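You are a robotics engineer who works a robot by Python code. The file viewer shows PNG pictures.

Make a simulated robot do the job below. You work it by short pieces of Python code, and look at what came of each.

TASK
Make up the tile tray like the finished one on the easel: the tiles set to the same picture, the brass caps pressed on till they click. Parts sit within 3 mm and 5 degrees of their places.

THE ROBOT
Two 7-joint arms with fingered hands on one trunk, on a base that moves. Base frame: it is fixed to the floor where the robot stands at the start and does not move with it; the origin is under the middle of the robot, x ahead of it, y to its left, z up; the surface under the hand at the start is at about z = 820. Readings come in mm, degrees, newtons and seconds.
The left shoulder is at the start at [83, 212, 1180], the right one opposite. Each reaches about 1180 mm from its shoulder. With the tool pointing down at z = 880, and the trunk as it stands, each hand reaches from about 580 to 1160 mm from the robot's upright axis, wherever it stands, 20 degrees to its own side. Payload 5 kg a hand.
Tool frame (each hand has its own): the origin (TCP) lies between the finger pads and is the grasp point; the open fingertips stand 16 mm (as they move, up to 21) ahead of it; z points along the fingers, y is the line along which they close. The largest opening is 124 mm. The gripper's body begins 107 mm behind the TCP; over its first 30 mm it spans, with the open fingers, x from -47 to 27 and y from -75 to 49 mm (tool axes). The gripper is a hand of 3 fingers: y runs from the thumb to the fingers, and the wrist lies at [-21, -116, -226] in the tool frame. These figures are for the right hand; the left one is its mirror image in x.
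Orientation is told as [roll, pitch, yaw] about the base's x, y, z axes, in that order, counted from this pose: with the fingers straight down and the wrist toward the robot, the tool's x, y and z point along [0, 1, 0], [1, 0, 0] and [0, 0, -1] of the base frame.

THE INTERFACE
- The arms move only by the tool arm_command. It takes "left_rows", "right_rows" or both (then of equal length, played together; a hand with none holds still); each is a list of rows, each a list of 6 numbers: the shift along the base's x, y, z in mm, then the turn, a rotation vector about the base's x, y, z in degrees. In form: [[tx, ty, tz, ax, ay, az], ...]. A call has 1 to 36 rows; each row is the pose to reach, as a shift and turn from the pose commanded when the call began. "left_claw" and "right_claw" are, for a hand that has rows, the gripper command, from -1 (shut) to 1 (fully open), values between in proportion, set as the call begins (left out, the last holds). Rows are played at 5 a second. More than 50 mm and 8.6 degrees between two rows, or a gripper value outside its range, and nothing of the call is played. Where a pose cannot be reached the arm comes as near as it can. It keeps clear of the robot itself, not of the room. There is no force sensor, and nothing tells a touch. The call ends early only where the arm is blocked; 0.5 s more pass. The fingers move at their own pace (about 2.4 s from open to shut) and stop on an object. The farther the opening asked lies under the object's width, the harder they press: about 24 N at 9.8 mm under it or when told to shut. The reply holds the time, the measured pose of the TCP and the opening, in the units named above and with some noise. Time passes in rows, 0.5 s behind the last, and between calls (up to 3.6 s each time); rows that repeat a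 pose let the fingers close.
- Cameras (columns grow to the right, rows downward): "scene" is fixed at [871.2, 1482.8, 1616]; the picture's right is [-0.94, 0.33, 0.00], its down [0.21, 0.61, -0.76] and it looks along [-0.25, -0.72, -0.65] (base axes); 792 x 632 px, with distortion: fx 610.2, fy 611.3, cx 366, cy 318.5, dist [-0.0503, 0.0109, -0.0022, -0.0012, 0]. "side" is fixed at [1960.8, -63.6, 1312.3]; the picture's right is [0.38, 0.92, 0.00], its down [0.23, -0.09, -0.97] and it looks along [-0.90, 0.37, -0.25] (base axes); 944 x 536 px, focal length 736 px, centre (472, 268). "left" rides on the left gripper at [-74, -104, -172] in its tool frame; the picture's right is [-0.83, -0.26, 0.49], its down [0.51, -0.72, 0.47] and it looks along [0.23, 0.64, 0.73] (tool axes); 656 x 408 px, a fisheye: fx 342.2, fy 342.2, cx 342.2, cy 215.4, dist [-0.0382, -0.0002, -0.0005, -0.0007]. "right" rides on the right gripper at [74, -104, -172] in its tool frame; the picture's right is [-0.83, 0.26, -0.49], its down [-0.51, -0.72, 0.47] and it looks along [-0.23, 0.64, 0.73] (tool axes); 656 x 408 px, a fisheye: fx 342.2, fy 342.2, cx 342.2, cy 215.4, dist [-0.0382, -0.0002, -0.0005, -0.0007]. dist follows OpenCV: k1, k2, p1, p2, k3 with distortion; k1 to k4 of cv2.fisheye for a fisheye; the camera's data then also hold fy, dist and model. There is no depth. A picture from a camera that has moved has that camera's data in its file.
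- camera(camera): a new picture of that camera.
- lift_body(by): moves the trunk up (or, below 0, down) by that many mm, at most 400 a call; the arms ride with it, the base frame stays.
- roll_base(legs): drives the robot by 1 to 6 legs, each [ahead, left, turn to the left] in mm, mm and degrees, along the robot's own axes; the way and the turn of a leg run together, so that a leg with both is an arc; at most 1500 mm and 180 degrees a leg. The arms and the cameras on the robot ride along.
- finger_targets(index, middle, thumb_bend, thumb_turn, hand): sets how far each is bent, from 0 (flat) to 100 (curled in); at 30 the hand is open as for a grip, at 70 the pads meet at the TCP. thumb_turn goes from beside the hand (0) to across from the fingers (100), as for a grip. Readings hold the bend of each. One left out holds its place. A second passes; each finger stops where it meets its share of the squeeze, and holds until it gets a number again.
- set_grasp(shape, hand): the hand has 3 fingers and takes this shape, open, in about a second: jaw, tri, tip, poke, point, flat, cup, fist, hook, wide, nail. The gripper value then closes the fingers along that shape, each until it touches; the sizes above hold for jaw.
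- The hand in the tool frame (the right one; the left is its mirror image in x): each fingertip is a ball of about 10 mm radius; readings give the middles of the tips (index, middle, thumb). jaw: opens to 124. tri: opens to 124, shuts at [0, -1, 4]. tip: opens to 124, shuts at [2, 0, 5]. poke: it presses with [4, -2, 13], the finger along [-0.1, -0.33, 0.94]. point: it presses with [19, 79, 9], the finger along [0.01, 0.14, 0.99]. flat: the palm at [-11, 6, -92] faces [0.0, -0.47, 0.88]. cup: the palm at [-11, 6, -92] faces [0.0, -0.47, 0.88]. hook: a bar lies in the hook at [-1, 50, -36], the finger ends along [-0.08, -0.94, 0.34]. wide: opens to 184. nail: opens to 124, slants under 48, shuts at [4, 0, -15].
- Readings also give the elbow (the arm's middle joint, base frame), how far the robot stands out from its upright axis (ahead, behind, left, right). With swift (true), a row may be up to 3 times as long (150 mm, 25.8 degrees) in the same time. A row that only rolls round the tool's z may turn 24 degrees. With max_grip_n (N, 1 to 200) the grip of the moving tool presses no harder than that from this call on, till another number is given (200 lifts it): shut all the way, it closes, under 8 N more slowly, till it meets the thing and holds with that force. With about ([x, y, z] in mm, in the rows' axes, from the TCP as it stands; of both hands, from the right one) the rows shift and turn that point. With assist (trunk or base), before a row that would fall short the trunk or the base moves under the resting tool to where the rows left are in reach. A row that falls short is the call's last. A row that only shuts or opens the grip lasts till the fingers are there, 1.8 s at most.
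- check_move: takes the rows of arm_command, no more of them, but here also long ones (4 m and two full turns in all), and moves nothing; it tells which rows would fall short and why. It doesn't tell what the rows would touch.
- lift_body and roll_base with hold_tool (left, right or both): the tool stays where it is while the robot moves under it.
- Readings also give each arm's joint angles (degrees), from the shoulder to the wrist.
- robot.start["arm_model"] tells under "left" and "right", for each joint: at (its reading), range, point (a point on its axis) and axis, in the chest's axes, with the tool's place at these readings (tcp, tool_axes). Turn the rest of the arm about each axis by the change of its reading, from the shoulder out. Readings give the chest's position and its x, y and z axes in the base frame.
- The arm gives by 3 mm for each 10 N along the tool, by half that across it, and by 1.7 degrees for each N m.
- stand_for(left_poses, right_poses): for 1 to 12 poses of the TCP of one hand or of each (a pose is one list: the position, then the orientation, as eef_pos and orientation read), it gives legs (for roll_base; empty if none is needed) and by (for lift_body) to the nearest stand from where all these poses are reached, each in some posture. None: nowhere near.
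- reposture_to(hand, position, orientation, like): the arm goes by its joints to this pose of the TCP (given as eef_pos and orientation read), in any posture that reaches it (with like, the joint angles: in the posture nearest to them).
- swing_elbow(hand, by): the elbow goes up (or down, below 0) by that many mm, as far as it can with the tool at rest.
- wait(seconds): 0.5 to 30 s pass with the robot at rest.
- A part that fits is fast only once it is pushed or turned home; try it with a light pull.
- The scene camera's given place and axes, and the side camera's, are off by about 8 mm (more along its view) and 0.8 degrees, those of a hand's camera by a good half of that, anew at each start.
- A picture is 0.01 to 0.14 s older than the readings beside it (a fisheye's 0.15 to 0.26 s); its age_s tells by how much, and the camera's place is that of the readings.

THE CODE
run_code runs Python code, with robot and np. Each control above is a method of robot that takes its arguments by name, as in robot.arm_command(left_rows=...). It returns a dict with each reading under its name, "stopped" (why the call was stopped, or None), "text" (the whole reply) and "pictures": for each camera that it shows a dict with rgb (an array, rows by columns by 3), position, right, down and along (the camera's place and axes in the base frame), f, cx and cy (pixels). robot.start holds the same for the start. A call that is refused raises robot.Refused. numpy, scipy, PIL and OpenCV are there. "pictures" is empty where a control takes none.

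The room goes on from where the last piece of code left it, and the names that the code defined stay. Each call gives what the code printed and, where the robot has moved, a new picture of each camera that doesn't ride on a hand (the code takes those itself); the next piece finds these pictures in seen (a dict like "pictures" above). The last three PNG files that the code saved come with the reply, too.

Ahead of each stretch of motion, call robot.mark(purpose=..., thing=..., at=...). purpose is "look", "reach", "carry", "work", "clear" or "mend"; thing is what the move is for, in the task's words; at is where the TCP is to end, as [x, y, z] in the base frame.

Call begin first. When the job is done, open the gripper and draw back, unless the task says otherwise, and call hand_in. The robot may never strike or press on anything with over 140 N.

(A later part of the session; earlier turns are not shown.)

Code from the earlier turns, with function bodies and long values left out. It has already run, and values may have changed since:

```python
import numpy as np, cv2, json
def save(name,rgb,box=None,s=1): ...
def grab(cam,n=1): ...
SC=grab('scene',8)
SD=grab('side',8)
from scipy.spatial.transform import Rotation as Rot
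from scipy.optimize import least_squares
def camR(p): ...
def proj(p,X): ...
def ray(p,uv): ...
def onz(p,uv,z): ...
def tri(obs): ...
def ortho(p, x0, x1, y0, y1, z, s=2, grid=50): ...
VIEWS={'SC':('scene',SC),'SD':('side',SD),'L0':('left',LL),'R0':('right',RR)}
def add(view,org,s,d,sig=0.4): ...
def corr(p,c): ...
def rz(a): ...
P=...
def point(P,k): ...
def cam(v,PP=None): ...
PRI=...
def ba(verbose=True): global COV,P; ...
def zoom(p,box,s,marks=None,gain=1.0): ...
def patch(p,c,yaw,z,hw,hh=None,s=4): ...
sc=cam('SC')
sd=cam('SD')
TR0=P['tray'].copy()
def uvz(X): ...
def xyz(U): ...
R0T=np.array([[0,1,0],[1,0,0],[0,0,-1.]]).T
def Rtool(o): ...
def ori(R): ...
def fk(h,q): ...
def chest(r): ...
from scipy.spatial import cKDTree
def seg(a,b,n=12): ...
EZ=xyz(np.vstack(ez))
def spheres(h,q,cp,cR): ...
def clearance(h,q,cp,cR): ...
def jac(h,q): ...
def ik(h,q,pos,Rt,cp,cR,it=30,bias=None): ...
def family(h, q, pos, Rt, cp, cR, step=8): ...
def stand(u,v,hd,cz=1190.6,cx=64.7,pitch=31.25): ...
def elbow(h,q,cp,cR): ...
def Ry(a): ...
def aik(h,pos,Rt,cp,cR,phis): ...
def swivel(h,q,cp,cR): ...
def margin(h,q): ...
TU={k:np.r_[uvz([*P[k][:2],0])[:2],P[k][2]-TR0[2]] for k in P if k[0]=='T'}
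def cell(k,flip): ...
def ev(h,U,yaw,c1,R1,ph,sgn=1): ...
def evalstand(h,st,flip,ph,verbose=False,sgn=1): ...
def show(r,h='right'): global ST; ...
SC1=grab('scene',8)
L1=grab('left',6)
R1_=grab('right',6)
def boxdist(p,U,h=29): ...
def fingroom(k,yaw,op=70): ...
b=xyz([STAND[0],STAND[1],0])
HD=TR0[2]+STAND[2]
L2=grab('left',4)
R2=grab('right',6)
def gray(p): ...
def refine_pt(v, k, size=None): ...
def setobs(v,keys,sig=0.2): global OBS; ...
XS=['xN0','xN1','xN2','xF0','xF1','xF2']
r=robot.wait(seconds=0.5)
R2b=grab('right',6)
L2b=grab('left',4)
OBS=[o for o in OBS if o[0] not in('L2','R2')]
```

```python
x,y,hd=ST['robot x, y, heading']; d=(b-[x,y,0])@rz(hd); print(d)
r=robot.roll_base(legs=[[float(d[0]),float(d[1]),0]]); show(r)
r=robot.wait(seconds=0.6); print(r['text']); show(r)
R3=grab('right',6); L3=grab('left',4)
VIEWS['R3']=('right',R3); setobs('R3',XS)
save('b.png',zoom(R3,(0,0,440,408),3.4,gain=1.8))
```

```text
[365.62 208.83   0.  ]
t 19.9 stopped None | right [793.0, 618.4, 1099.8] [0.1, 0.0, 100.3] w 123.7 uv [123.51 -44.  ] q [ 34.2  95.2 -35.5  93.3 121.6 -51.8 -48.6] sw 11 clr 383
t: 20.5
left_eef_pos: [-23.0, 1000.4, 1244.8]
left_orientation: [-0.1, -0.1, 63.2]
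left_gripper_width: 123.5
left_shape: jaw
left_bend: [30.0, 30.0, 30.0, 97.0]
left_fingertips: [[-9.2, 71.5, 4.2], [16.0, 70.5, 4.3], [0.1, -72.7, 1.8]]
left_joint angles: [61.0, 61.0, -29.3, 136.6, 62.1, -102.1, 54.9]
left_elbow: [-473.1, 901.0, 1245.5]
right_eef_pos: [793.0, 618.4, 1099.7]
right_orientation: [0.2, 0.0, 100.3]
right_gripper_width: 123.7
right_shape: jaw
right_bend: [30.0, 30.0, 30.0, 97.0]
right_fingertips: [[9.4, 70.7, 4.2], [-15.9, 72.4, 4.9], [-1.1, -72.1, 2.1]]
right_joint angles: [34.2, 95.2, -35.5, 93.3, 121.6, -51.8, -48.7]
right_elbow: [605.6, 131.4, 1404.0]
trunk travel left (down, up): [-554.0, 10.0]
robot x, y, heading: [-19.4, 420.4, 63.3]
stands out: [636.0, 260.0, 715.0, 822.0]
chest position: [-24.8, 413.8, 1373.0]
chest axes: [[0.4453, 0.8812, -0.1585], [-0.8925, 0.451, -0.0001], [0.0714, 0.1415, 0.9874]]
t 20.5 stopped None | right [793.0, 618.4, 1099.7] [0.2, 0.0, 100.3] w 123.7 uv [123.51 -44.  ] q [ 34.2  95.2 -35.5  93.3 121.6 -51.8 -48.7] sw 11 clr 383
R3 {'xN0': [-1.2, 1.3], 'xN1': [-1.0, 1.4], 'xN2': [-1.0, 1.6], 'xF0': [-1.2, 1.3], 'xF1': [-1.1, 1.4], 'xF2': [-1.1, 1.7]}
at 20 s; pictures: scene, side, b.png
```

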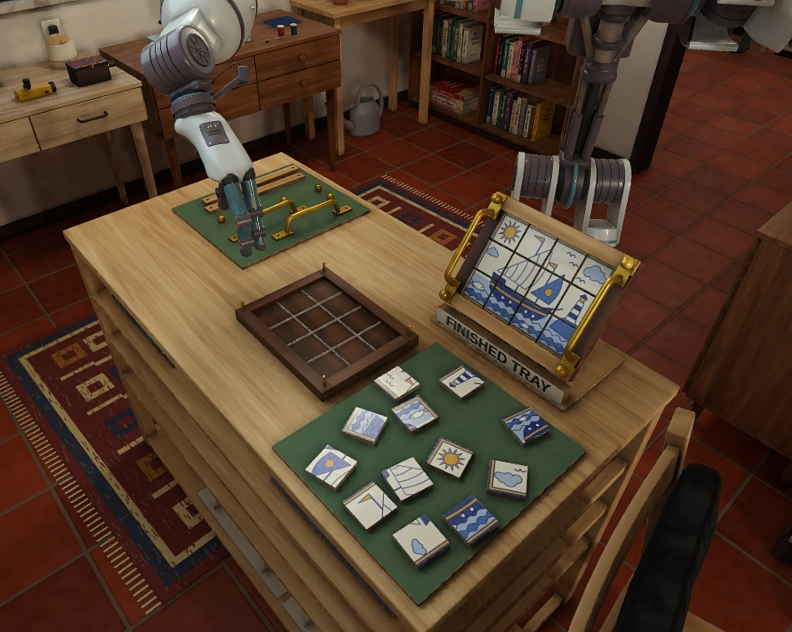

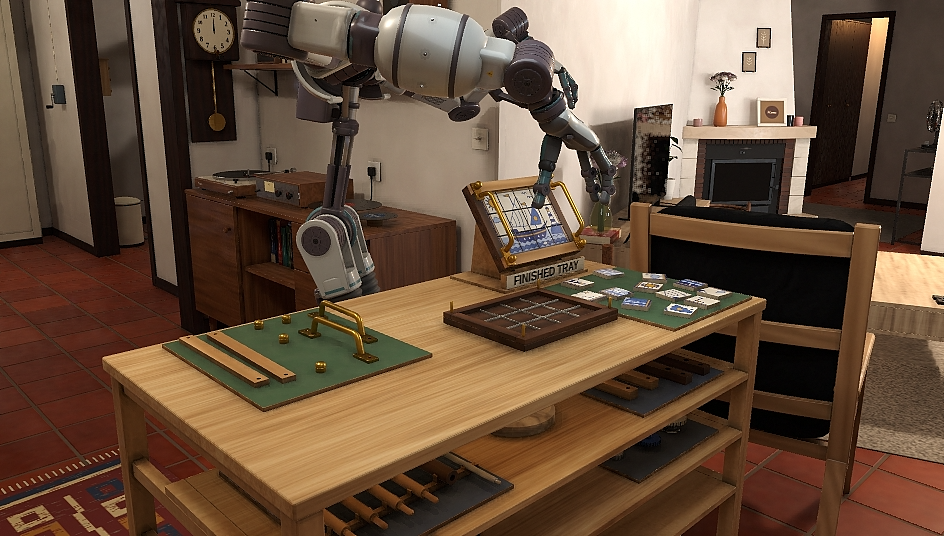

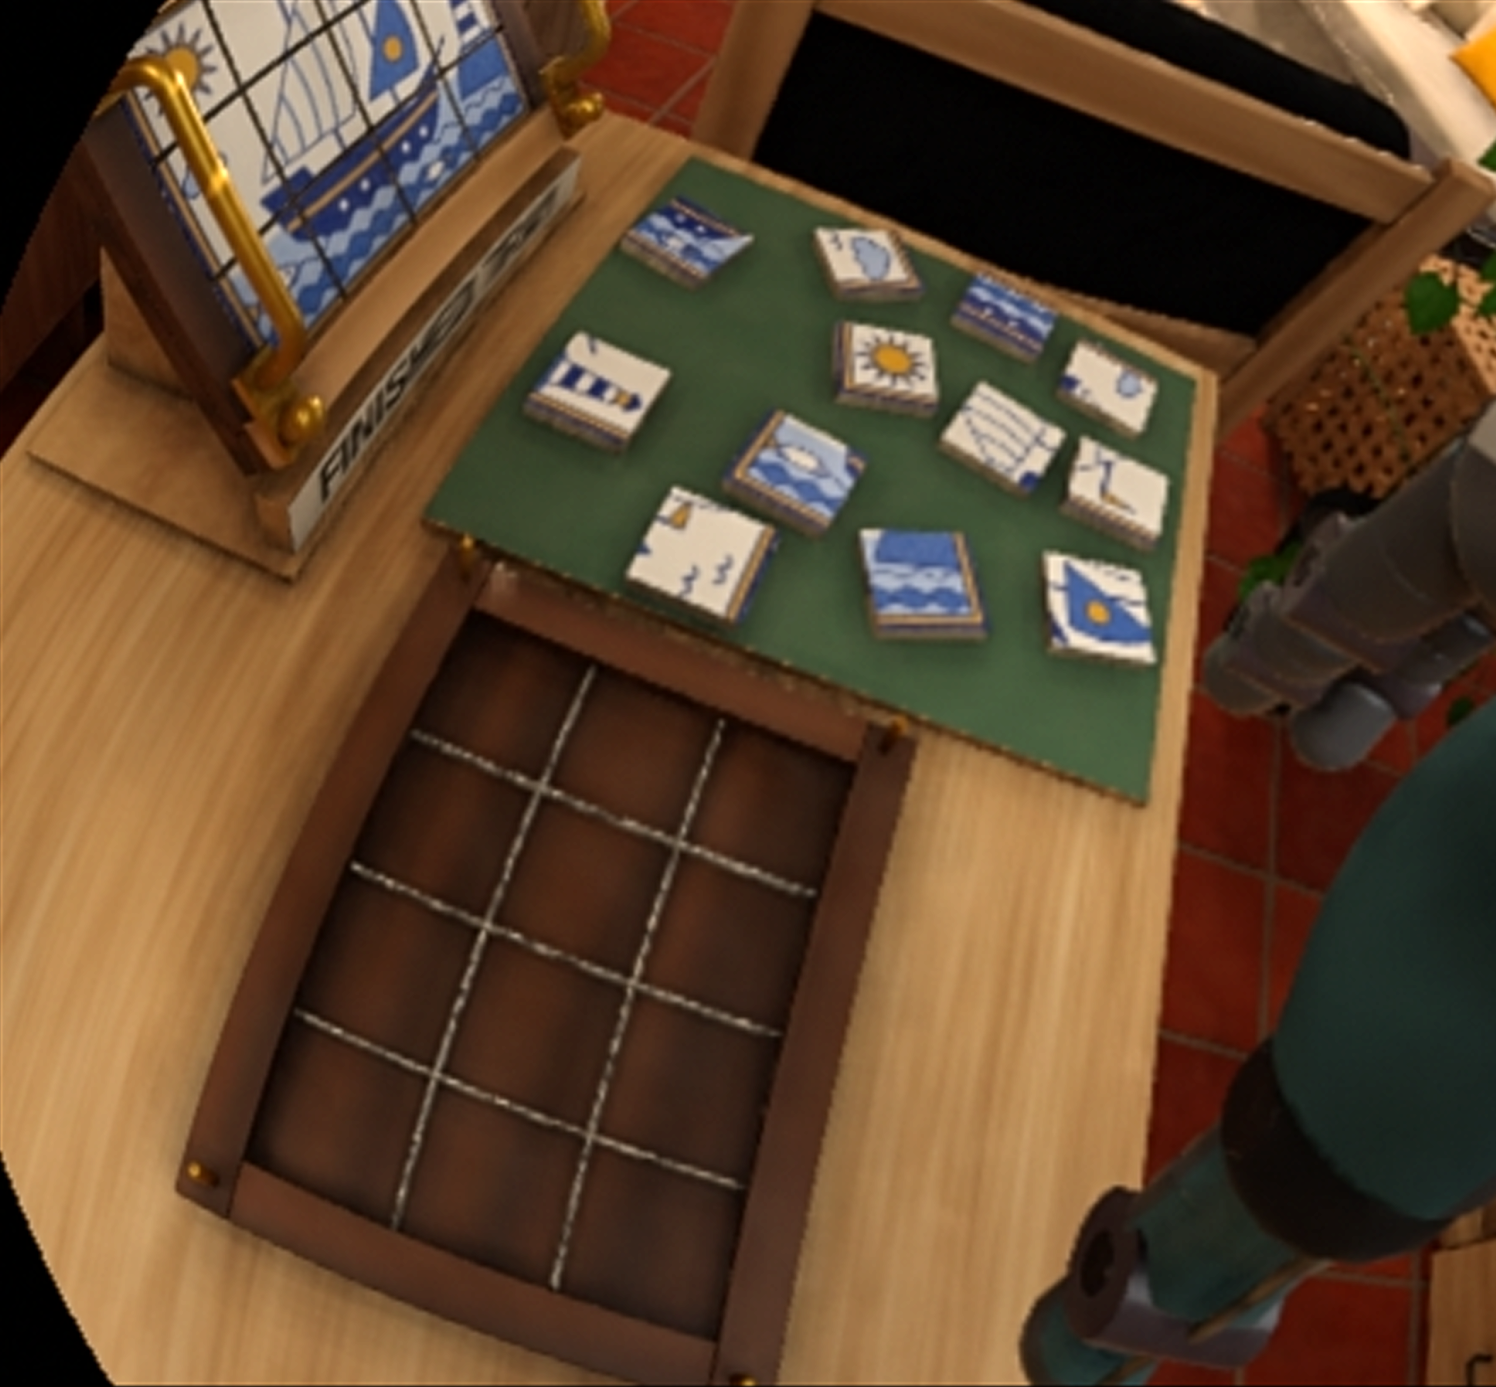

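```python
add('R3',(0,0),3.4,dict(inNR=(243,1163),inFR=(713,1341),inNL=(476,607),inFL=(856,763),otFL=(916,742),otNR=(177,1187),m2NR=(425,518),m2FR=(1147,800),m2FL=(1199,379),m2NL=(693,156),ptNR=(194,1172),ptNL=(466,543),ptFL=(898,727),pbFL=(885,748)),0.5)
ba(False)
from scipy.ndimage import map_coordinates
from scipy.spatial import ConvexHull
def lin(p): return (p['rgb'].astype(np.float32)/255)**2.2
def boxpts(t,w,z0,z1):
    h=w/2; L=np.array([(h,h,0),(h,-h,0),(-h,-h,0),(-h,h,0)])@rz(t[2]).T+[t[0],t[1],0]
    return np.vstack([L+[0,0,z1],L+[0,0,z0]])
def sample(img,uv):
    uv=np.asarray(uv,np.float32); return cv2.remap(img,uv[...,0],uv[...,1],cv2.INTER_CUBIC,borderMode=cv2.BORDER_REPLICATE)
def edge_profile(p,A,B,n3,rng=3.0,ds=0.1,fr=(.12,.88)):
    # mean colour profile across the 3D edge A-B, along the horizontal normal n3 (mm)
    ts=np.linspace(*fr,40); d=np.arange(-rng,rng+1e-6,ds)
    X=A+(B-A)*ts[:,None,None]+n3*d[None,:,None]
    return d,sample(p['rgb'].astype(np.float32),proj(p,X))
def tile_view(p,t,z0=None,z1=None,s=6,hw=42,gain=1.5,w=None):
    z0=P['zm'][0] if z0 is None else z0; z1=P['zT'][0] if z1 is None else z1; w=w or P['tw'][0]
    im=np.clip(patch(p,t,t[2],z1,hw,s=s)*float(gain),0,255).astype(np.uint8).copy()
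    B=boxpts(t,w,z0,z1)
    for i,X in enumerate(B):
        d=X-p['position']; Y=p['position']+d*(z1-p['position'][2])/d[2]; l=(Y-[t[0],t[1],0])@rz(t[2])
        cv2.drawMarker(im,(int(round((hw-l[1])*s-.5)),int(round((hw-l[0])*s-.5))),(255,0,255) if i<4 else (0,255,255),0,11,1)
    return im
ks=sorted(TU)
save('a.png',np.vstack([np.hstack([tile_view(cam('R3'),P['T%d%d'%(r,c)],s=4.5) for c in range(4)]) for r in range(3)]))
for k in ['tray','pitch','pin','inn','out','zt','zx','zr','zp','zm','zT','tw','c_right','c_scene']: print(k,P[k],COV[k])
sd=cam('SD'); sc=cam('SC')
X,e=tri([(cam('R3'),np.array([1470,175])/3.4),(sd,np.array([866,224.]))]); print('chair far post',uvz(X),e)
X,e=tri([(cam('L2'),np.array([728,207])/2.2),(sd,np.array([640,203.]))]); print('chair near post',uvz(X),e)
```

```text
tray [659.28 614.5   20.93] [0.79 0.83 0.11]
pitch [61.29] [0.16]
pin [100.04 133.66] [0.31 0.38]
inn [ 89.97 121.71] [0.35 0.41]
out [113.4  144.21] [0.36 0.45]
zt [824.24] [2.35]
zx [840.86] [2.32]
zr [847.67] [2.32]
zp [870.95] [2.33]
zm [829.04] [2.34]
zT [839.13] [2.4]
tw [57.74] [0.25]
c_right [-3.72  0.77  3.45 -0.34  0.03  0.06] [1.31 1.4  1.74 0.1  0.1  0.11]
c_scene [ 1.02 -4.   -6.7  -0.25 -0.31 -0.07] [2.4  2.34 3.45 0.07 0.09 0.09]
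chair far post [372.66 750.14 987.64] [array([ 0.5, -0.5]), array([-0.4,  0.9])]
chair near post [-154.69  602.    990.14] [array([0.1, 0.1]), array([ 0.1, -0.1])]
at 20 s; pictures: a.png
```

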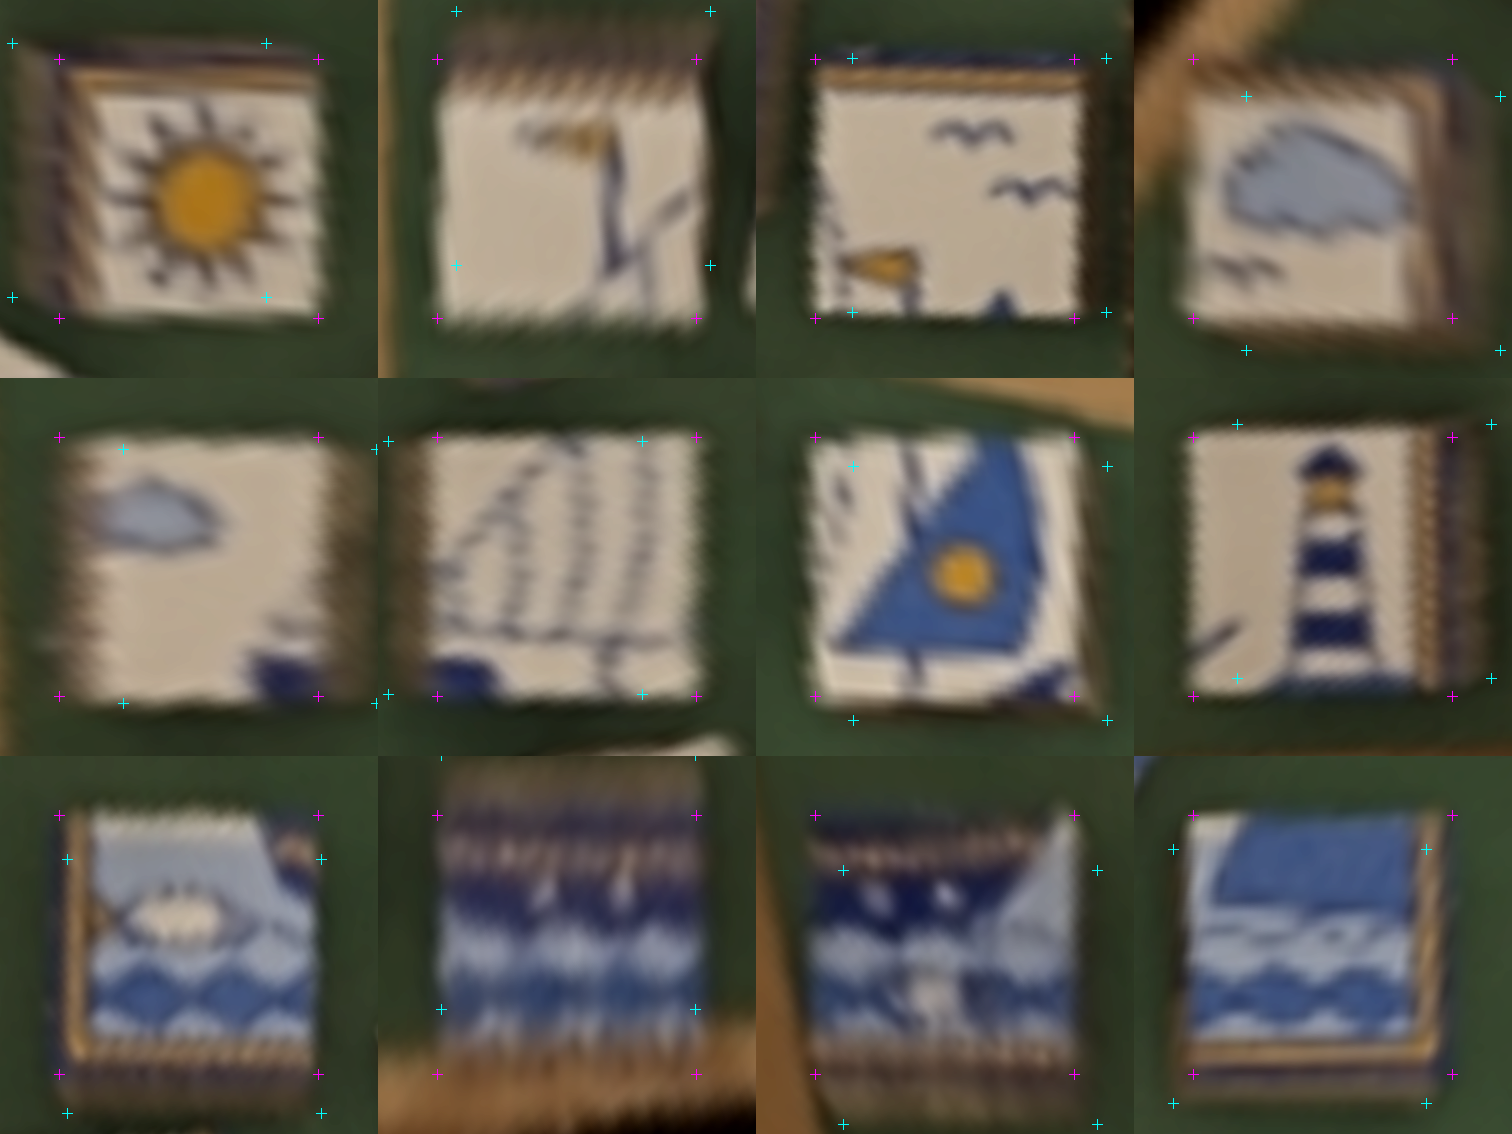

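```python
ch=[seg((u,575+(u+180)*.28,700),(u,575+(u+180)*.28,1005),12) for u in np.linspace(-180,400,25)]
OBST=cKDTree(np.vstack([EZ,xyz(np.vstack(ch))]))
SC3=grab('scene',6); SD3=grab('side',6); ST3=ST
def yaw_now(r=None):
    y=(r or ST)['right_orientation'][2]-TR0[2]
    return (y+110)%360-110     # table yaw, unwrapped to -110..250
def Rt_(yaw,tilt=(0,0)):
    return rz(TR0[2]+yaw)@Rot.from_euler('xy',tilt,degrees=True).as_matrix()@R0T
def plan(wps,vmax=42,wmax=7.5,start=None,acc=14.,end_slow=True,blend=30):
    # wps: [(pos,yaw)] ; returns list of (pos,yaw) per row on a rounded path with eased speed
    p0=np.r_[ST['right_eef_pos'],yaw_now()] if start is None else np.r_[start]
    W=[p0]+[np.r_[p,y] for p,y in wps]
    k=vmax/wmax
    nrm=lambda d:max(np.linalg.norm(d[:3]),abs(d[3])*k)
    pts=[W[0]]
    for i in range(1,len(W)-1):
        a,b_=W[i-1]-W[i],W[i+1]-W[i]; la,lb=nrm(a),nrm(b_)
        A=W[i]+a*min(blend/max(la,1e-6),.5); B=W[i]+b_*min(blend/max(lb,1e-6),.5)
        for s in np.linspace(0,1,12): pts.append((1-s)**2*A+2*s*(1-s)*W[i]+s*s*B)
    pts.append(W[-1]); pts=np.array(pts)
    L=np.r_[0,np.cumsum([nrm(d)+1e-9 for d in np.diff(pts,axis=0)])]; T=L[-1]
    for n in range(1,200):
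        i=np.arange(n); v=np.minimum(np.minimum(acc*(i+.6),acc*(n-i-.6)*.8 if end_slow else 1e9),vmax)
        if v.sum()>=T: break
    s=np.cumsum(v)*T/v.sum()
    return np.array([np.interp(s,L,pts[:,j]) for j in range(4)]).T
def simulate(path,tilt=(0,0)):
    c1,R1=chest(ST); q=np.array(ST['right_joint angles']); ph=swivel('right',q,c1,R1); out=[]; out2=[]; q2=q.copy()
    for w in path:
        q,n=ik('right',q,w[:3],Rt_(w[3],tilt),c1,R1,10)
        out.append((clearance('right',q,c1,R1),margin('right',q),swivel('right',q,c1,R1),n))
        F=aik('right',w[:3],Rt_(w[3],tilt),c1,R1,[ph])
        if F: q2=min([f[1] for f in F],key=lambda z:np.abs(z-q2).sum()); out2.append((clearance('right',q2,c1,R1),margin('right',q2)))
        else: out2.append((-999,-999))
    o=np.array(out); o2=np.array(out2)
    print('sim rows',len(path),'min-norm: clr %.0f mar %.0f sw %.0f..%.0f end %.0f err %.4f'%(o[:,0].min(),o[:,1].min(),o[:,2].min(),o[:,2].max(),o[-1,2],o[:,3].max()),'| fixed swivel: clr %.0f mar %.0f'%(o2[:,0].min(),o2[:,1].min()))
    return o
def rows_of(path,tilt=(0,0),ref=None):
    p0=np.array(ST['right_eef_pos']) if ref is None else ref[0]; Rm=Rtool(ST['right_orientation']) if ref is None else ref[1]
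    rows=[]; y0=yaw_now()
    E0=Rot.from_matrix(Rm@Rt_(y0,tilt).T)     # present tilt error, faded out
    for i,w in enumerate(path):
        f=max(0,1-(i+1)/min(len(path),max(3,np.degrees(E0.magnitude())/1.5)))
        R=Rot.from_rotvec(E0.as_rotvec()*f).as_matrix()@Rt_(w[3],tilt)
        rows.append([float(a) for a in np.r_[w[:3]-p0,np.degrees(Rot.from_matrix(R@Rm.T).as_rotvec())]])
    return rows
def claw(w): return float(np.clip(2*w/124-1,-1,1))
def run(path,w=None,hold=0,tilt=(0,0),check=True,**kw):
    path=np.vstack([path]+[path[-1:]]*hold); assert len(path)<=36,len(path)
    rows=rows_of(path,tilt)
    if check:
        t=robot.check_move(right_rows=rows)['text']
        if 'every row is in reach' not in t: print(t); raise RuntimeError('reach')
    if w is not None: kw['right_claw']=claw(w)
    r=robot.arm_command(right_rows=rows,**kw); show(r)
    print('   err',np.array(r['right_eef_pos'])-path[-1,:3],'yaw err %.2f'%(yaw_now()-path[-1,3]),'tips',r['right_fingertips'],'chest z',r['chest position'][2])
    return r
def tyaw(k,near):
    y=P[k][2]-TR0[2]; return y+90*round((near-y)/90)
k='T11'; y=tyaw(k,79); g=np.array([*P[k][:2],0])+Rt_(y)@[1.5,0,0]
path=plan([(g+[0,0,930],y)]); simulate(path)
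robot.mark(purpose='reach',thing='white-sail tile',at=[float(g[0]),float(g[1]),850.])
r=run(path,w=72,hold=1)
R4=grab('right',6); VIEWS['R4']=('right',R4); P['v_R4']=np.zeros(6); SC4=grab('scene',6); SD4=grab('side',6); ST4=ST
save('a.png',zoom(R4,(0,0,480,408),3.2,gain=1.6))
```

```text
sim rows 14 min-norm: clr 186 mar 44 sw -28..9 end -28 err 0.0001 | fixed swivel: clr 227 mar 5
t 23.7 stopped None | right [635.6, 990.9, 930.1] [0.2, 0.1, 100.3] w 72.0 uv [109.13 360.13] q [ 56.5  43.6 -44.   75.3  71.3 -59.4 -22. ] sw -28 clr 186
   err [ 0.03 -1.15  0.1 ] yaw err 0.12 tips [[7.7, 44.4, 4.9], [-14.4, 45.8, 5.2], [0.2, -46.8, 3.2]] chest z 1372.8
at 24 s; pictures: scene, side, a.png
```

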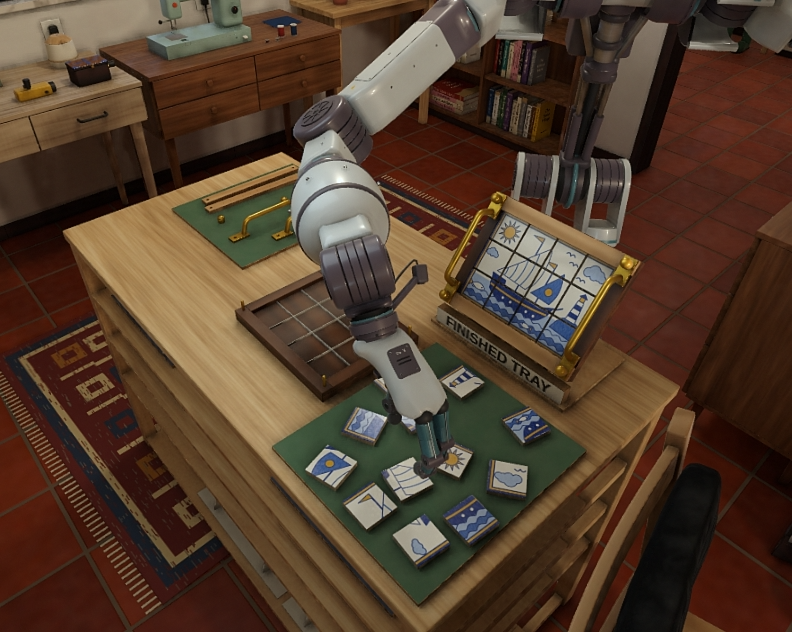

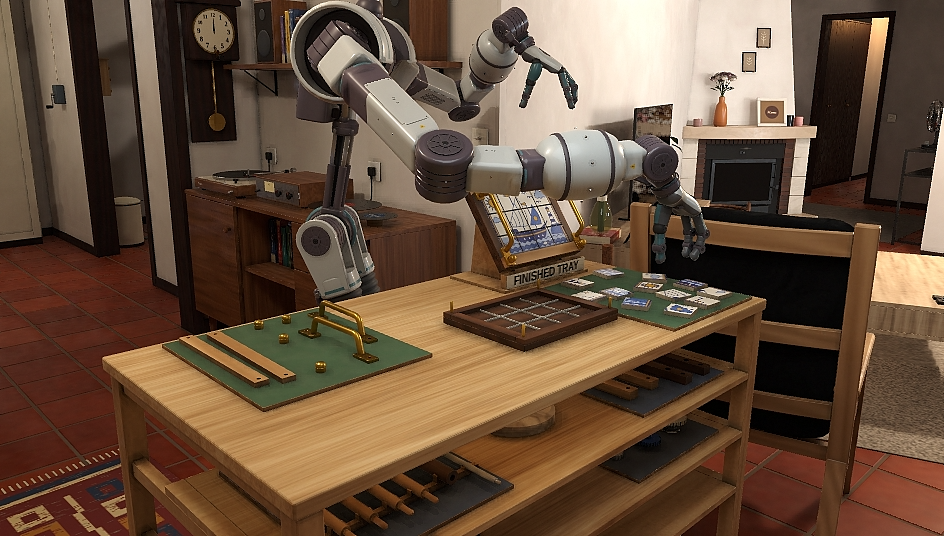

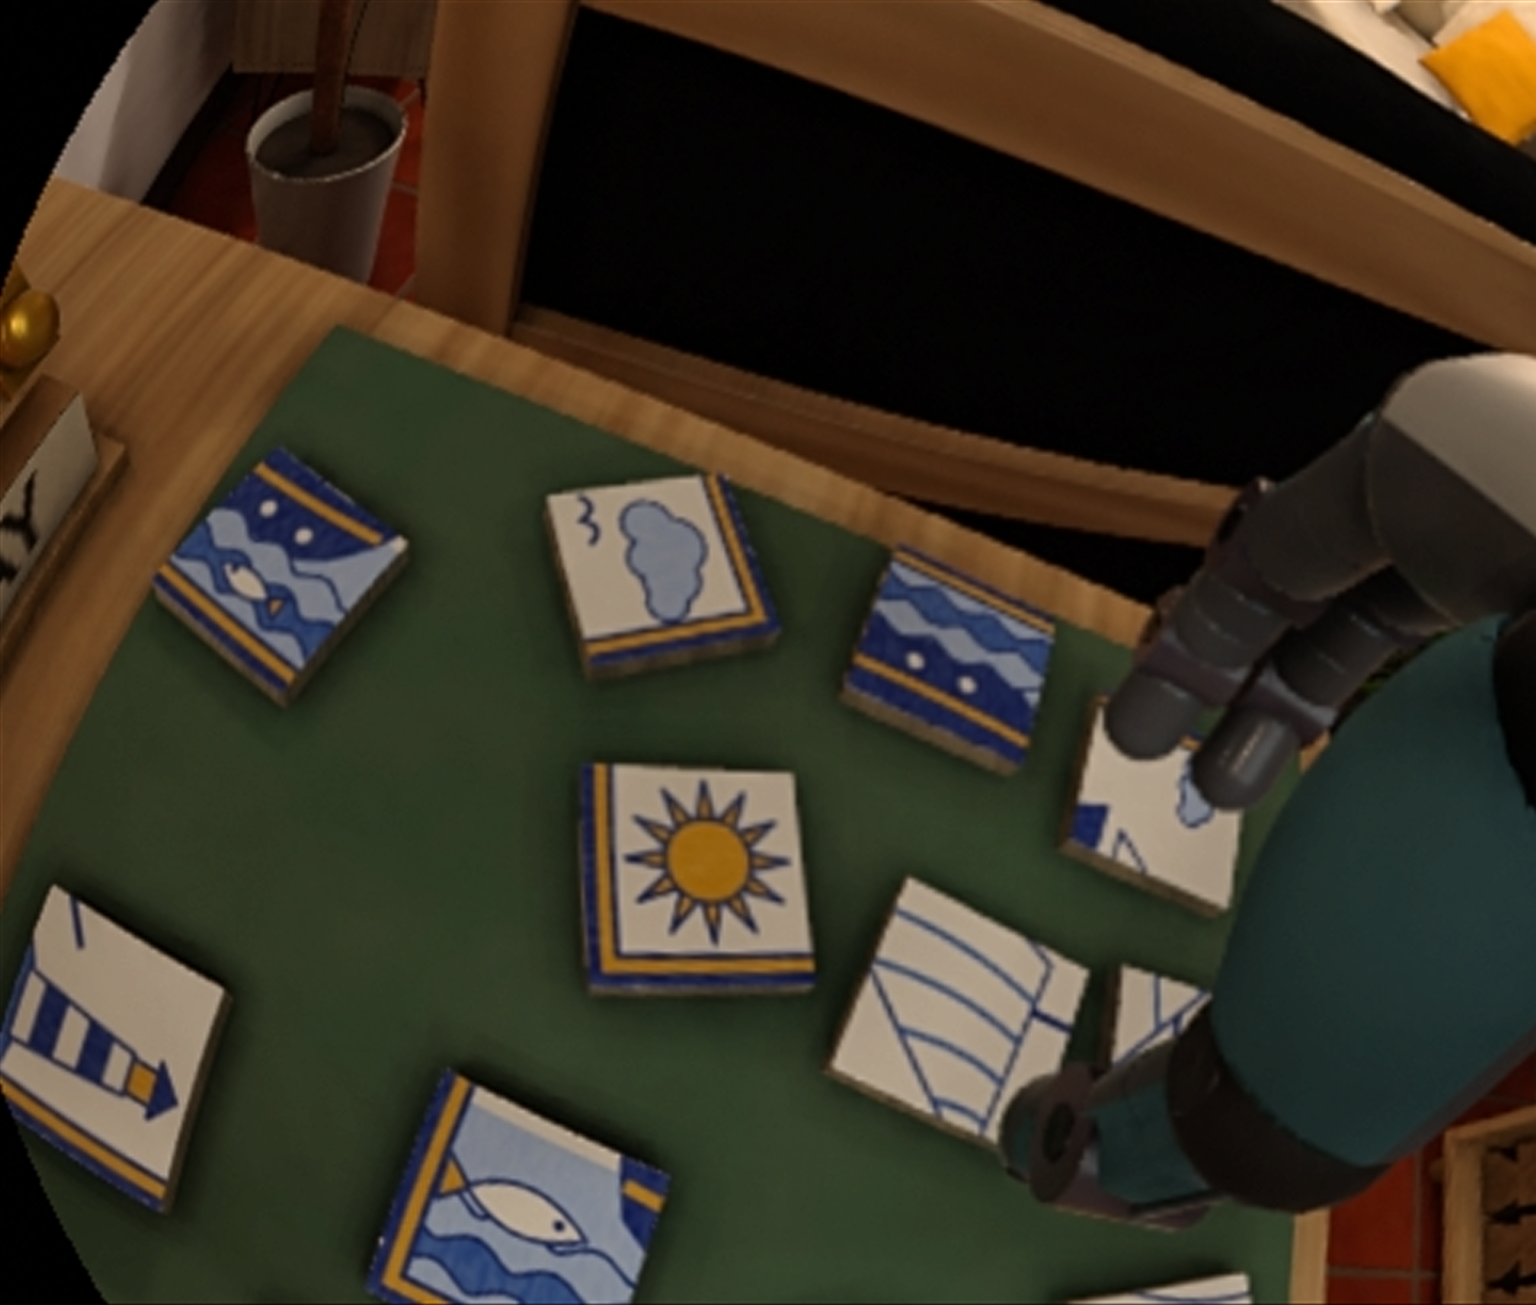

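```python
NRM=np.array([[1,0,0],[0,-1,0],[-1,0,0],[0,1,0.]])
def measure_edges(p,t,z,w,sides=range(4),rng=2.0,parts=((-.42,-.14),(-.14,.14),(.14,.42)),ming=6):
    out=[]; img=p['rgb'].astype(np.float32); d=np.arange(-rng-1.5,rng+1.5+1e-6,.1)
    for s in sides:
        n=rz(t[2])@NRM[s]; tt=np.cross([0,0,1],n); c=np.array([t[0],t[1],z])+n*w/2
        for lo,hi in parts:
            ts=np.linspace(lo,hi,16)*w
            uv=proj(p,c+tt*ts[:,None,None]+n*d[None,:,None])
            if uv[...,0].min()<2 or uv[...,1].min()<2 or uv[...,0].max()>img.shape[1]-3 or uv[...,1].max()>img.shape[0]-3: continue
            pr=sample(img,uv).mean(0); g=np.linalg.norm(np.gradient(cv2.GaussianBlur(pr,(1,0),0,sigmaY=2),axis=0),axis=1)*10
            m=np.abs(d)<=rng; j=np.argmax(np.where(m,g,-1))
            if abs(d[j])>rng-.15 or g[j]<ming: continue
            sl=slice(max(j-8,0),j+9); ww=np.clip(g[sl]-g[j]*.75,0,None); dd=(ww*d[sl]).sum()/ww.sum()
            X=c+tt*ts.mean()+n*dd
            out.append((s,ts.mean(),dd,g[j],proj(p,X)))
    return out
EOBS=[]
def set_edges(v,k,sides=range(4),sig=.35,rng=2.0,drop=()):
    global EOBS
    e=measure_edges(cam(v),P[k],P['zT'][0],P['tw'][0],sides,rng)
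    e=[x for x in e if (x[0],int(np.sign(round(x[1])))) not in drop]
    EOBS=[o for o in EOBS if not(o[0]==v and o[1]==k)]+[(v,k,x[0],x[4],sig) for x in e]
    print(v,k,[(x[0],round(x[2],1)) for x in e])
HOBS=[]; P['hub']=np.array([45.])
def ba(verbose=False):
    global P,COV
    keys=list(P); sz=[len(P[k]) for k in keys]; ix=np.cumsum([0]+sz)
    un=lambda x:{k:x[ix[i]:ix[i+1]] for i,k in enumerate(keys)}
    byv={}; bye={}
    for o in OBS: byv.setdefault(o[0],[]).append(o)
    for o in EOBS: bye.setdefault(o[0],[]).append(o)
    def f(x):
        Q=un(x); r=[]; pc={}; cams={v:cam(v,Q) for v in set(byv)|set(bye)|{'SC','SD'}}
        for v,os in byv.items():
            for o in os:
                if o[1] not in pc: pc[o[1]]=point(Q,o[1])
            r.append(((proj(cams[v],np.array([pc[o[1]] for o in os]))-np.array([o[2] for o in os]))/np.array([o[3] for o in os])[:,None]).ravel())
        for v,os in bye.items():
            X=onz(cams[v],np.array([o[3] for o in os]),Q['zT'][0]); T=np.array([Q[o[1]] for o in os]); a=np.radians(T[:,2]-90*np.array([o[2] for o in os]))
            r.append(((X[:,0]-T[:,0])*np.cos(a)+(X[:,1]-T[:,1])*np.sin(a)-Q['tw'][0]/2)/np.array([o[4] for o in os]))
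        for v,W,ax,uv,sg in HOBS: r.append((proj(cams[v],W+ax*Q['hub'][0])-uv)/sg)
        for k in Q:
            if k in PRI: r.append(Q[k]/PRI[k])
            elif k.startswith('v_'): r.append(Q[k]/np.array([.3,.3,.3,.06,.06,.06]))
        r.append((Q['zt']-820)/8); r.append((Q['hub']-45)/10)
        return np.concatenate(r)
    s=least_squares(f,np.concatenate([P[k] for k in keys]),loss='soft_l1',f_scale=2,x_scale='jac',max_nfev=15)
    P=un(s.x); COV=un(np.sqrt(np.diag(np.linalg.pinv(s.jac.T@s.jac))))
    print('cost %.1f n %d'%(s.cost,len(s.fun)))
    for k in P:
        if verbose or k in('tray','pitch','zt','zx','zr','zm','zT','tw','c_right','hub'): print(k,P[k],'+-',COV[k])
    for v,k,uv,sg in OBS:
        e=proj(cam(v),point(P,k))-uv
        if np.linalg.norm(e)>4*sg: print('  res',v,k,e)
for k in ['T22','T03','T21','T00','T13']: set_edges('R4',k,rng=2.5)
set_edges('R4','T11',rng=2.5); set_edges('R4','T20',rng=2.5)
def hubinfo(r,h,v):
    c1,R1=chest(r); pts,axs,t,R,_=fk(h,r[h+'_joint angles']); Rm=Rtool(r[h+'_orientation'])
    W=np.array(r[h+'_eef_pos'])+Rm@((pts[5]-t)@R); ax=Rm@(axs[5]@R)
    if ax@(cam(v)['position']-W)<0: ax=-ax
    return W,ax
ims=[]; HC=[(robot.start,'left','SC',SC),(robot.start,'right','SD',SD),(ST3,'right','SC',SC3),(ST3,'right','SD',SD3),(ST4,'right','SD',SD4)]
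ORG=[]
for r,h,v,p in HC:
    W,ax=hubinfo(r,h,v); uv=proj(cam(v),W+ax*45); o=np.round(uv).astype(int)-18; ORG.append(o)
    ims.append(zoom(p,(o[0],o[1],o[0]+36,o[1]+36),8,marks=uv,gain=1.8))
save('a.png',np.hstack(ims))
save('b.png',np.vstack([np.hstack([tile_view(cam('R4'),P[k],s=5) for k in kk]) for kk in (['T22','T03','T21'],['T00','T13','T11'])]))
```

```text
R4 T22 [(0, np.float64(-0.7)), (0, np.float64(-0.2)), (0, np.float64(0.0)), (1, np.float64(1.5)), (1, np.float64(1.7)), (1, np.float64(1.8)), (2, np.float64(-0.5)), (2, np.float64(-0.2)), (3, np.float64(-2.3)), (3, np.float64(-2.1)), (3, np.float64(-2.0))]
R4 T03 [(1, np.float64(-2.1)), (2, np.float64(-1.0)), (2, np.float64(-0.6)), (2, np.float64(-0.4)), (3, np.float64(-1.8)), (3, np.float64(-1.5)), (3, np.float64(-1.1))]
R4 T21 [(0, np.float64(0.3)), (0, np.float64(0.4)), (0, np.float64(0.3)), (1, np.float64(0.5)), (1, np.float64(-0.0)), (1, np.float64(0.2)), (2, np.float64(-0.6)), (2, np.float64(-1.1)), (2, np.float64(-1.5)), (3, np.float64(0.5)), (3, np.float64(0.2)), (3, np.float64(-0.2))]
R4 T00 [(0, np.float64(0.0)), (0, np.float64(0.3)), (0, np.float64(0.2)), (1, np.float64(-1.3)), (1, np.float64(-1.4)), (1, np.float64(-1.1)), (2, np.float64(0.4)), (2, np.float64(0.4)), (2, np.float64(0.4))]
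R4 T13 [(0, np.float64(-2.1)), (1, np.float64(-0.5)), (1, np.float64(-0.7)), (3, np.float64(0.7)), (3, np.float64(0.4)), (3, np.float64(0.1))]
R4 T11 [(0, np.float64(-1.4)), (0, np.float64(-1.7)), (0, np.float64(-1.8)), (1, np.float64(-0.3)), (1, np.float64(-0.5)), (1, np.float64(-0.4)), (2, np.float64(1.3)), (2, np.float64(1.3)), (3, np.float64(0.4)), (3, np.float64(0.3)), (3, np.float64(0.1))]
R4 T20 [(0, np.float64(-0.3)), (0, np.float64(-0.2)), (0, np.float64(0.1)), (1, np.float64(0.8)), (3, np.float64(-0.9)), (3, np.float64(-0.7)), (3, np.float64(-0.3))]
at 24 s; pictures: a.png, b.png
```

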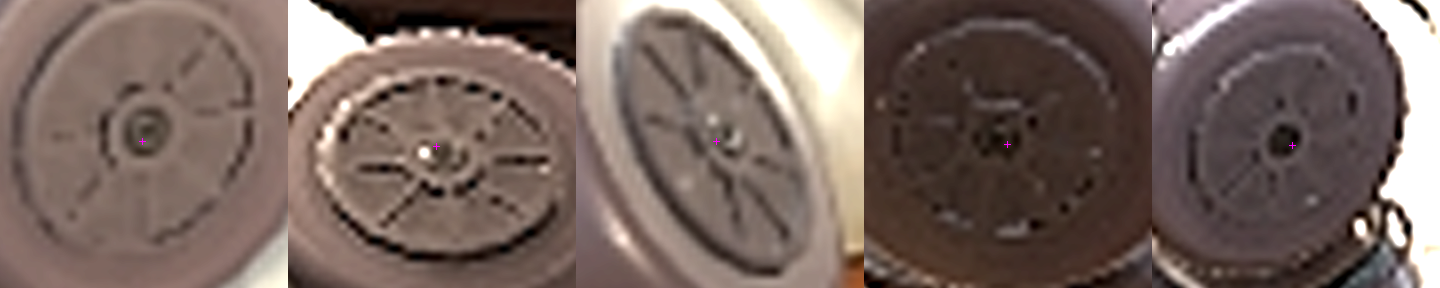

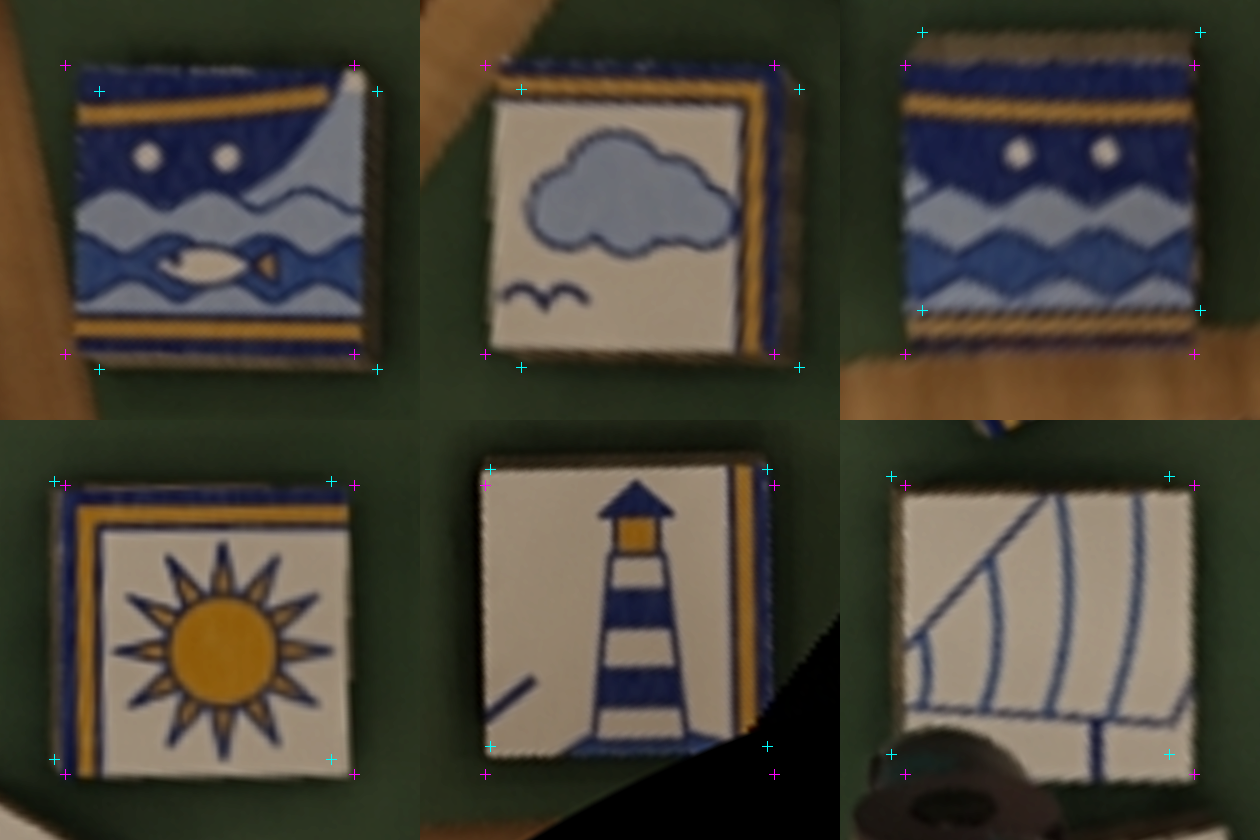

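```python
HOBS=[]
for (r,h,v,p),o,uv in zip(HC,ORG,[(145,133),(152,157),(151,137),(131,138),(130,140)]):
    W,ax=hubinfo(r,h,v); HOBS.append((v,W,ax,o+np.array(uv)/8,0.5))
def shift_tile(k,du,dl,dy=0): P[k]=P[k]+np.r_[(rz(P[k][2])@[du,dl,0])[:2],dy]
shift_tile('T13',3.3,.5,1); shift_tile('T22',0,-1.8); shift_tile('T03',.3,-1.2,-1); shift_tile('T11',-1.4,0)
def set_edges(v,k,sides=range(4),sig=.35,rng=2.0,drop=(),quiet=False):
    global EOBS
    e=measure_edges(cam(v),P[k],P['zT'][0],P['tw'][0],sides,rng)
    e=[x for x in e if (x[0],int(np.sign(round(x[1])))) not in drop]
    EOBS=[o for o in EOBS if not(o[0]==v and o[1]==k)]+[(v,k,x[0],x[4],sig) for x in e]
    if not quiet: print(v,k,' | '.join(' '.join('%.1f'%x[2] for x in e if x[0]==s) for s in range(4)))
OBS=[(o[0],o[1],o[2],0.9 if o[1][0]=='T' and o[0]=='SC' else o[3]) for o in OBS]
for it in range(2):
    for k in ['T22','T03','T21','T00','T13','T11','T20']: set_edges('R4',k,rng=1.6)
    for k in ['T02','T23','T13','T20','T12']: set_edges('R3',k,rng=2,sig=.7)
    ba()
for k in ks: print(k,P[k],COV[k])
for v,W,ax,uv,sg in HOBS: print(proj(cam(v),W+ax*P['hub'][0])-uv)
tips=np.array(ST['right_fingertips'])@Rtool(ST['right_orientation']).T+ST['right_eef_pos']
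pc=cam('R4'); mk=[]
for t in tips:
    d=t-pc['position']; d/=np.linalg.norm(d); a=np.cross(d,[0,0,1]); a/=np.linalg.norm(a); b2=np.cross(d,a)
    mk+=[t]+[t+10*(a*np.cos(x)+b2*np.sin(x)) for x in np.linspace(0,6.28,17)]
save('a.png',zoom(R4,(290,190,430,400),6,marks=proj(pc,np.array(mk)),gain=2.4))
save('b.png',zoom(SD4,(630,180,730,290),10,marks=proj(cam('SD'),np.vstack([tips,tips-[0,0,10]])),gain=2))
```

```text
R4 T22 -0.9 -0.2 0.0 | -0.3 -0.1 0.0 | -0.5 -0.1 0.3 | -0.5 -0.3 -0.2
R4 T03 0.4 0.6 0.6 | -0.6 -0.2 0.1 | -0.4 -0.3 -0.4 | -0.4 -0.3 -0.2
R4 T21 0.3 0.4 0.3 | 0.5 -0.0 0.2 | -0.6 -1.1 | 0.5 0.2 -0.2
R4 T00 0.0 0.3 0.2 | -1.3 -1.1 | 0.4 0.4 0.4 | 
R4 T13 0.2 0.1 0.1 | 0.0 0.0 | -0.7 | -0.0 0.0 -0.1
R4 T11 0.0 -0.3 -0.4 | -0.2 -0.5 -0.4 | -0.1 -0.1 | 0.4 0.3 0.1
R4 T20 -0.3 -0.2 0.1 | 0.8 |  | -0.9 -0.7 -0.3
R3 T02  | 0.5 0.8 1.0 | -1.2 -0.8 -0.7 | -0.4 -0.5 0.1
R3 T23 0.5 -0.2 -0.0 |  |  | 0.6 0.7 0.4
R3 T13 -1.6 -1.8 -1.7 |  | -1.4 -1.5 | -0.6 -0.1 0.2
R3 T20 -0.4 0.1 -0.4 | -1.1 -1.0 -0.8 |  | -1.8 -1.7
R3 T12 -0.4 -0.7 -0.9 | 0.6 0.8 0.3 | 0.1 1.3 -1.2 | 0.5 0.2 -0.1
cost 129.8 n 575
tray [660.24 614.81  20.87] +- [0.44 0.43 0.07]
pitch [61.35] +- [0.1]
zt [823.31] +- [0.79]
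zx [839.93] +- [0.63]
zr [846.8] +- [0.65]
zm [828.11] +- [0.7]
zT [838.09] +- [0.69]
tw [57.76] +- [0.14]
c_right [-3.17  1.49  3.95 -0.34  0.02  0.16] +- [0.59 0.74 0.54 0.07 0.06 0.08]
hub [43.98] +- [0.82]
R4 T22 -0.4 0.0 0.1 | 0.0 -0.1 -0.2 | -0.3 -0.1 0.1 | -0.0 -0.1 -0.2
R4 T03 0.1 0.2 0.2 | -0.4 -0.1 0.1 | 0.2 0.2 0.1 | -0.1 -0.2 -0.1
R4 T21 -0.3 -0.1 -0.1 | 0.4 0.1 0.3 | -0.1 -0.4 -0.7 | 0.5 0.3 0.0
R4 T00 0.4 0.5 0.3 | -0.1 -0.3 0.0 | 0.4 0.3 0.2 | -0.6 -0.5
R4 T13 0.0 -0.0 -0.1 | 0.1 0.1 | -0.3 | 0.1 0.0 -0.0
R4 T11 0.0 -0.2 -0.2 | 0.0 -0.1 0.1 | -0.1 -0.0 | 0.0 0.0 -0.0
R4 T20 -0.1 -0.1 0.0 | 0.1 |  | -0.1 0.0 0.2
R3 T02  | 0.1 0.3 0.5 | -0.3 -0.1 -0.1 | 0.3 -0.0 0.6
R3 T23 0.4 -0.2 0.1 |  |  | -0.0 0.3 -0.1
R3 T13 -0.9 -1.0 -1.0 |  | 1.2 | -0.2 -0.1 0.3
R3 T20 -0.0 0.3 -0.1 | -0.8 -0.8 -0.7 |  | 
R3 T12 -0.2 -0.3 -0.2 | 0.3 0.6 0.3 | -0.4 0.9 -1.4 | 0.5 0.2 0.3
cost 116.1 n 576
tray [660.37 614.93  20.85] +- [0.44 0.43 0.07]
pitch [61.38] +- [0.09]
zt [822.98] +- [0.79]
zx [839.57] +- [0.62]
zr [846.45] +- [0.65]
zm [827.73] +- [0.69]
zT [837.6] +- [0.68]
tw [57.9] +- [0.14]
c_right [-3.4   1.19  3.82 -0.39  0.06  0.15] +- [0.59 0.74 0.54 0.07 0.06 0.08]
hub [44.03] +- [0.81]
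T00 [ 560.64  978.09 -139.85] [0.62 0.6  0.49]
T01 [ 708.36 1017.69  -69.12] [0.89 0.96 0.91]
T02 [581.68 801.44  20.87] [0.63 0.57 0.78]
T03 [ 495.17 1044.44   56.93] [0.69 0.69 0.45]
T10 [ 658.67 1094.11   15.94] [0.92 0.96 0.89]
T11 [ 639.18  993.05 -169.6 ] [0.63 0.64 0.44]
T12 [741.45 933.58  36.47] [0.66 0.73 0.72]
T13 [472.74 835.77  19.35] [0.59 0.5  0.47]
T20 [578.39 877.22 104.49] [0.56 0.52 0.49]
T21 [ 578.09 1088.41  -72.81] [0.7  0.77 0.46]
T22 [414.46 961.22  98.49] [0.71 0.6  0.44]
T23 [665.59 873.07 137.21] [0.66 0.66 0.83]
[0.1  0.19]
[-0.32 -0.43]
[-0.71  0.11]
[0.52 0.33]
[0.08 0.01]
at 24 s; pictures: a.png, b.png
```

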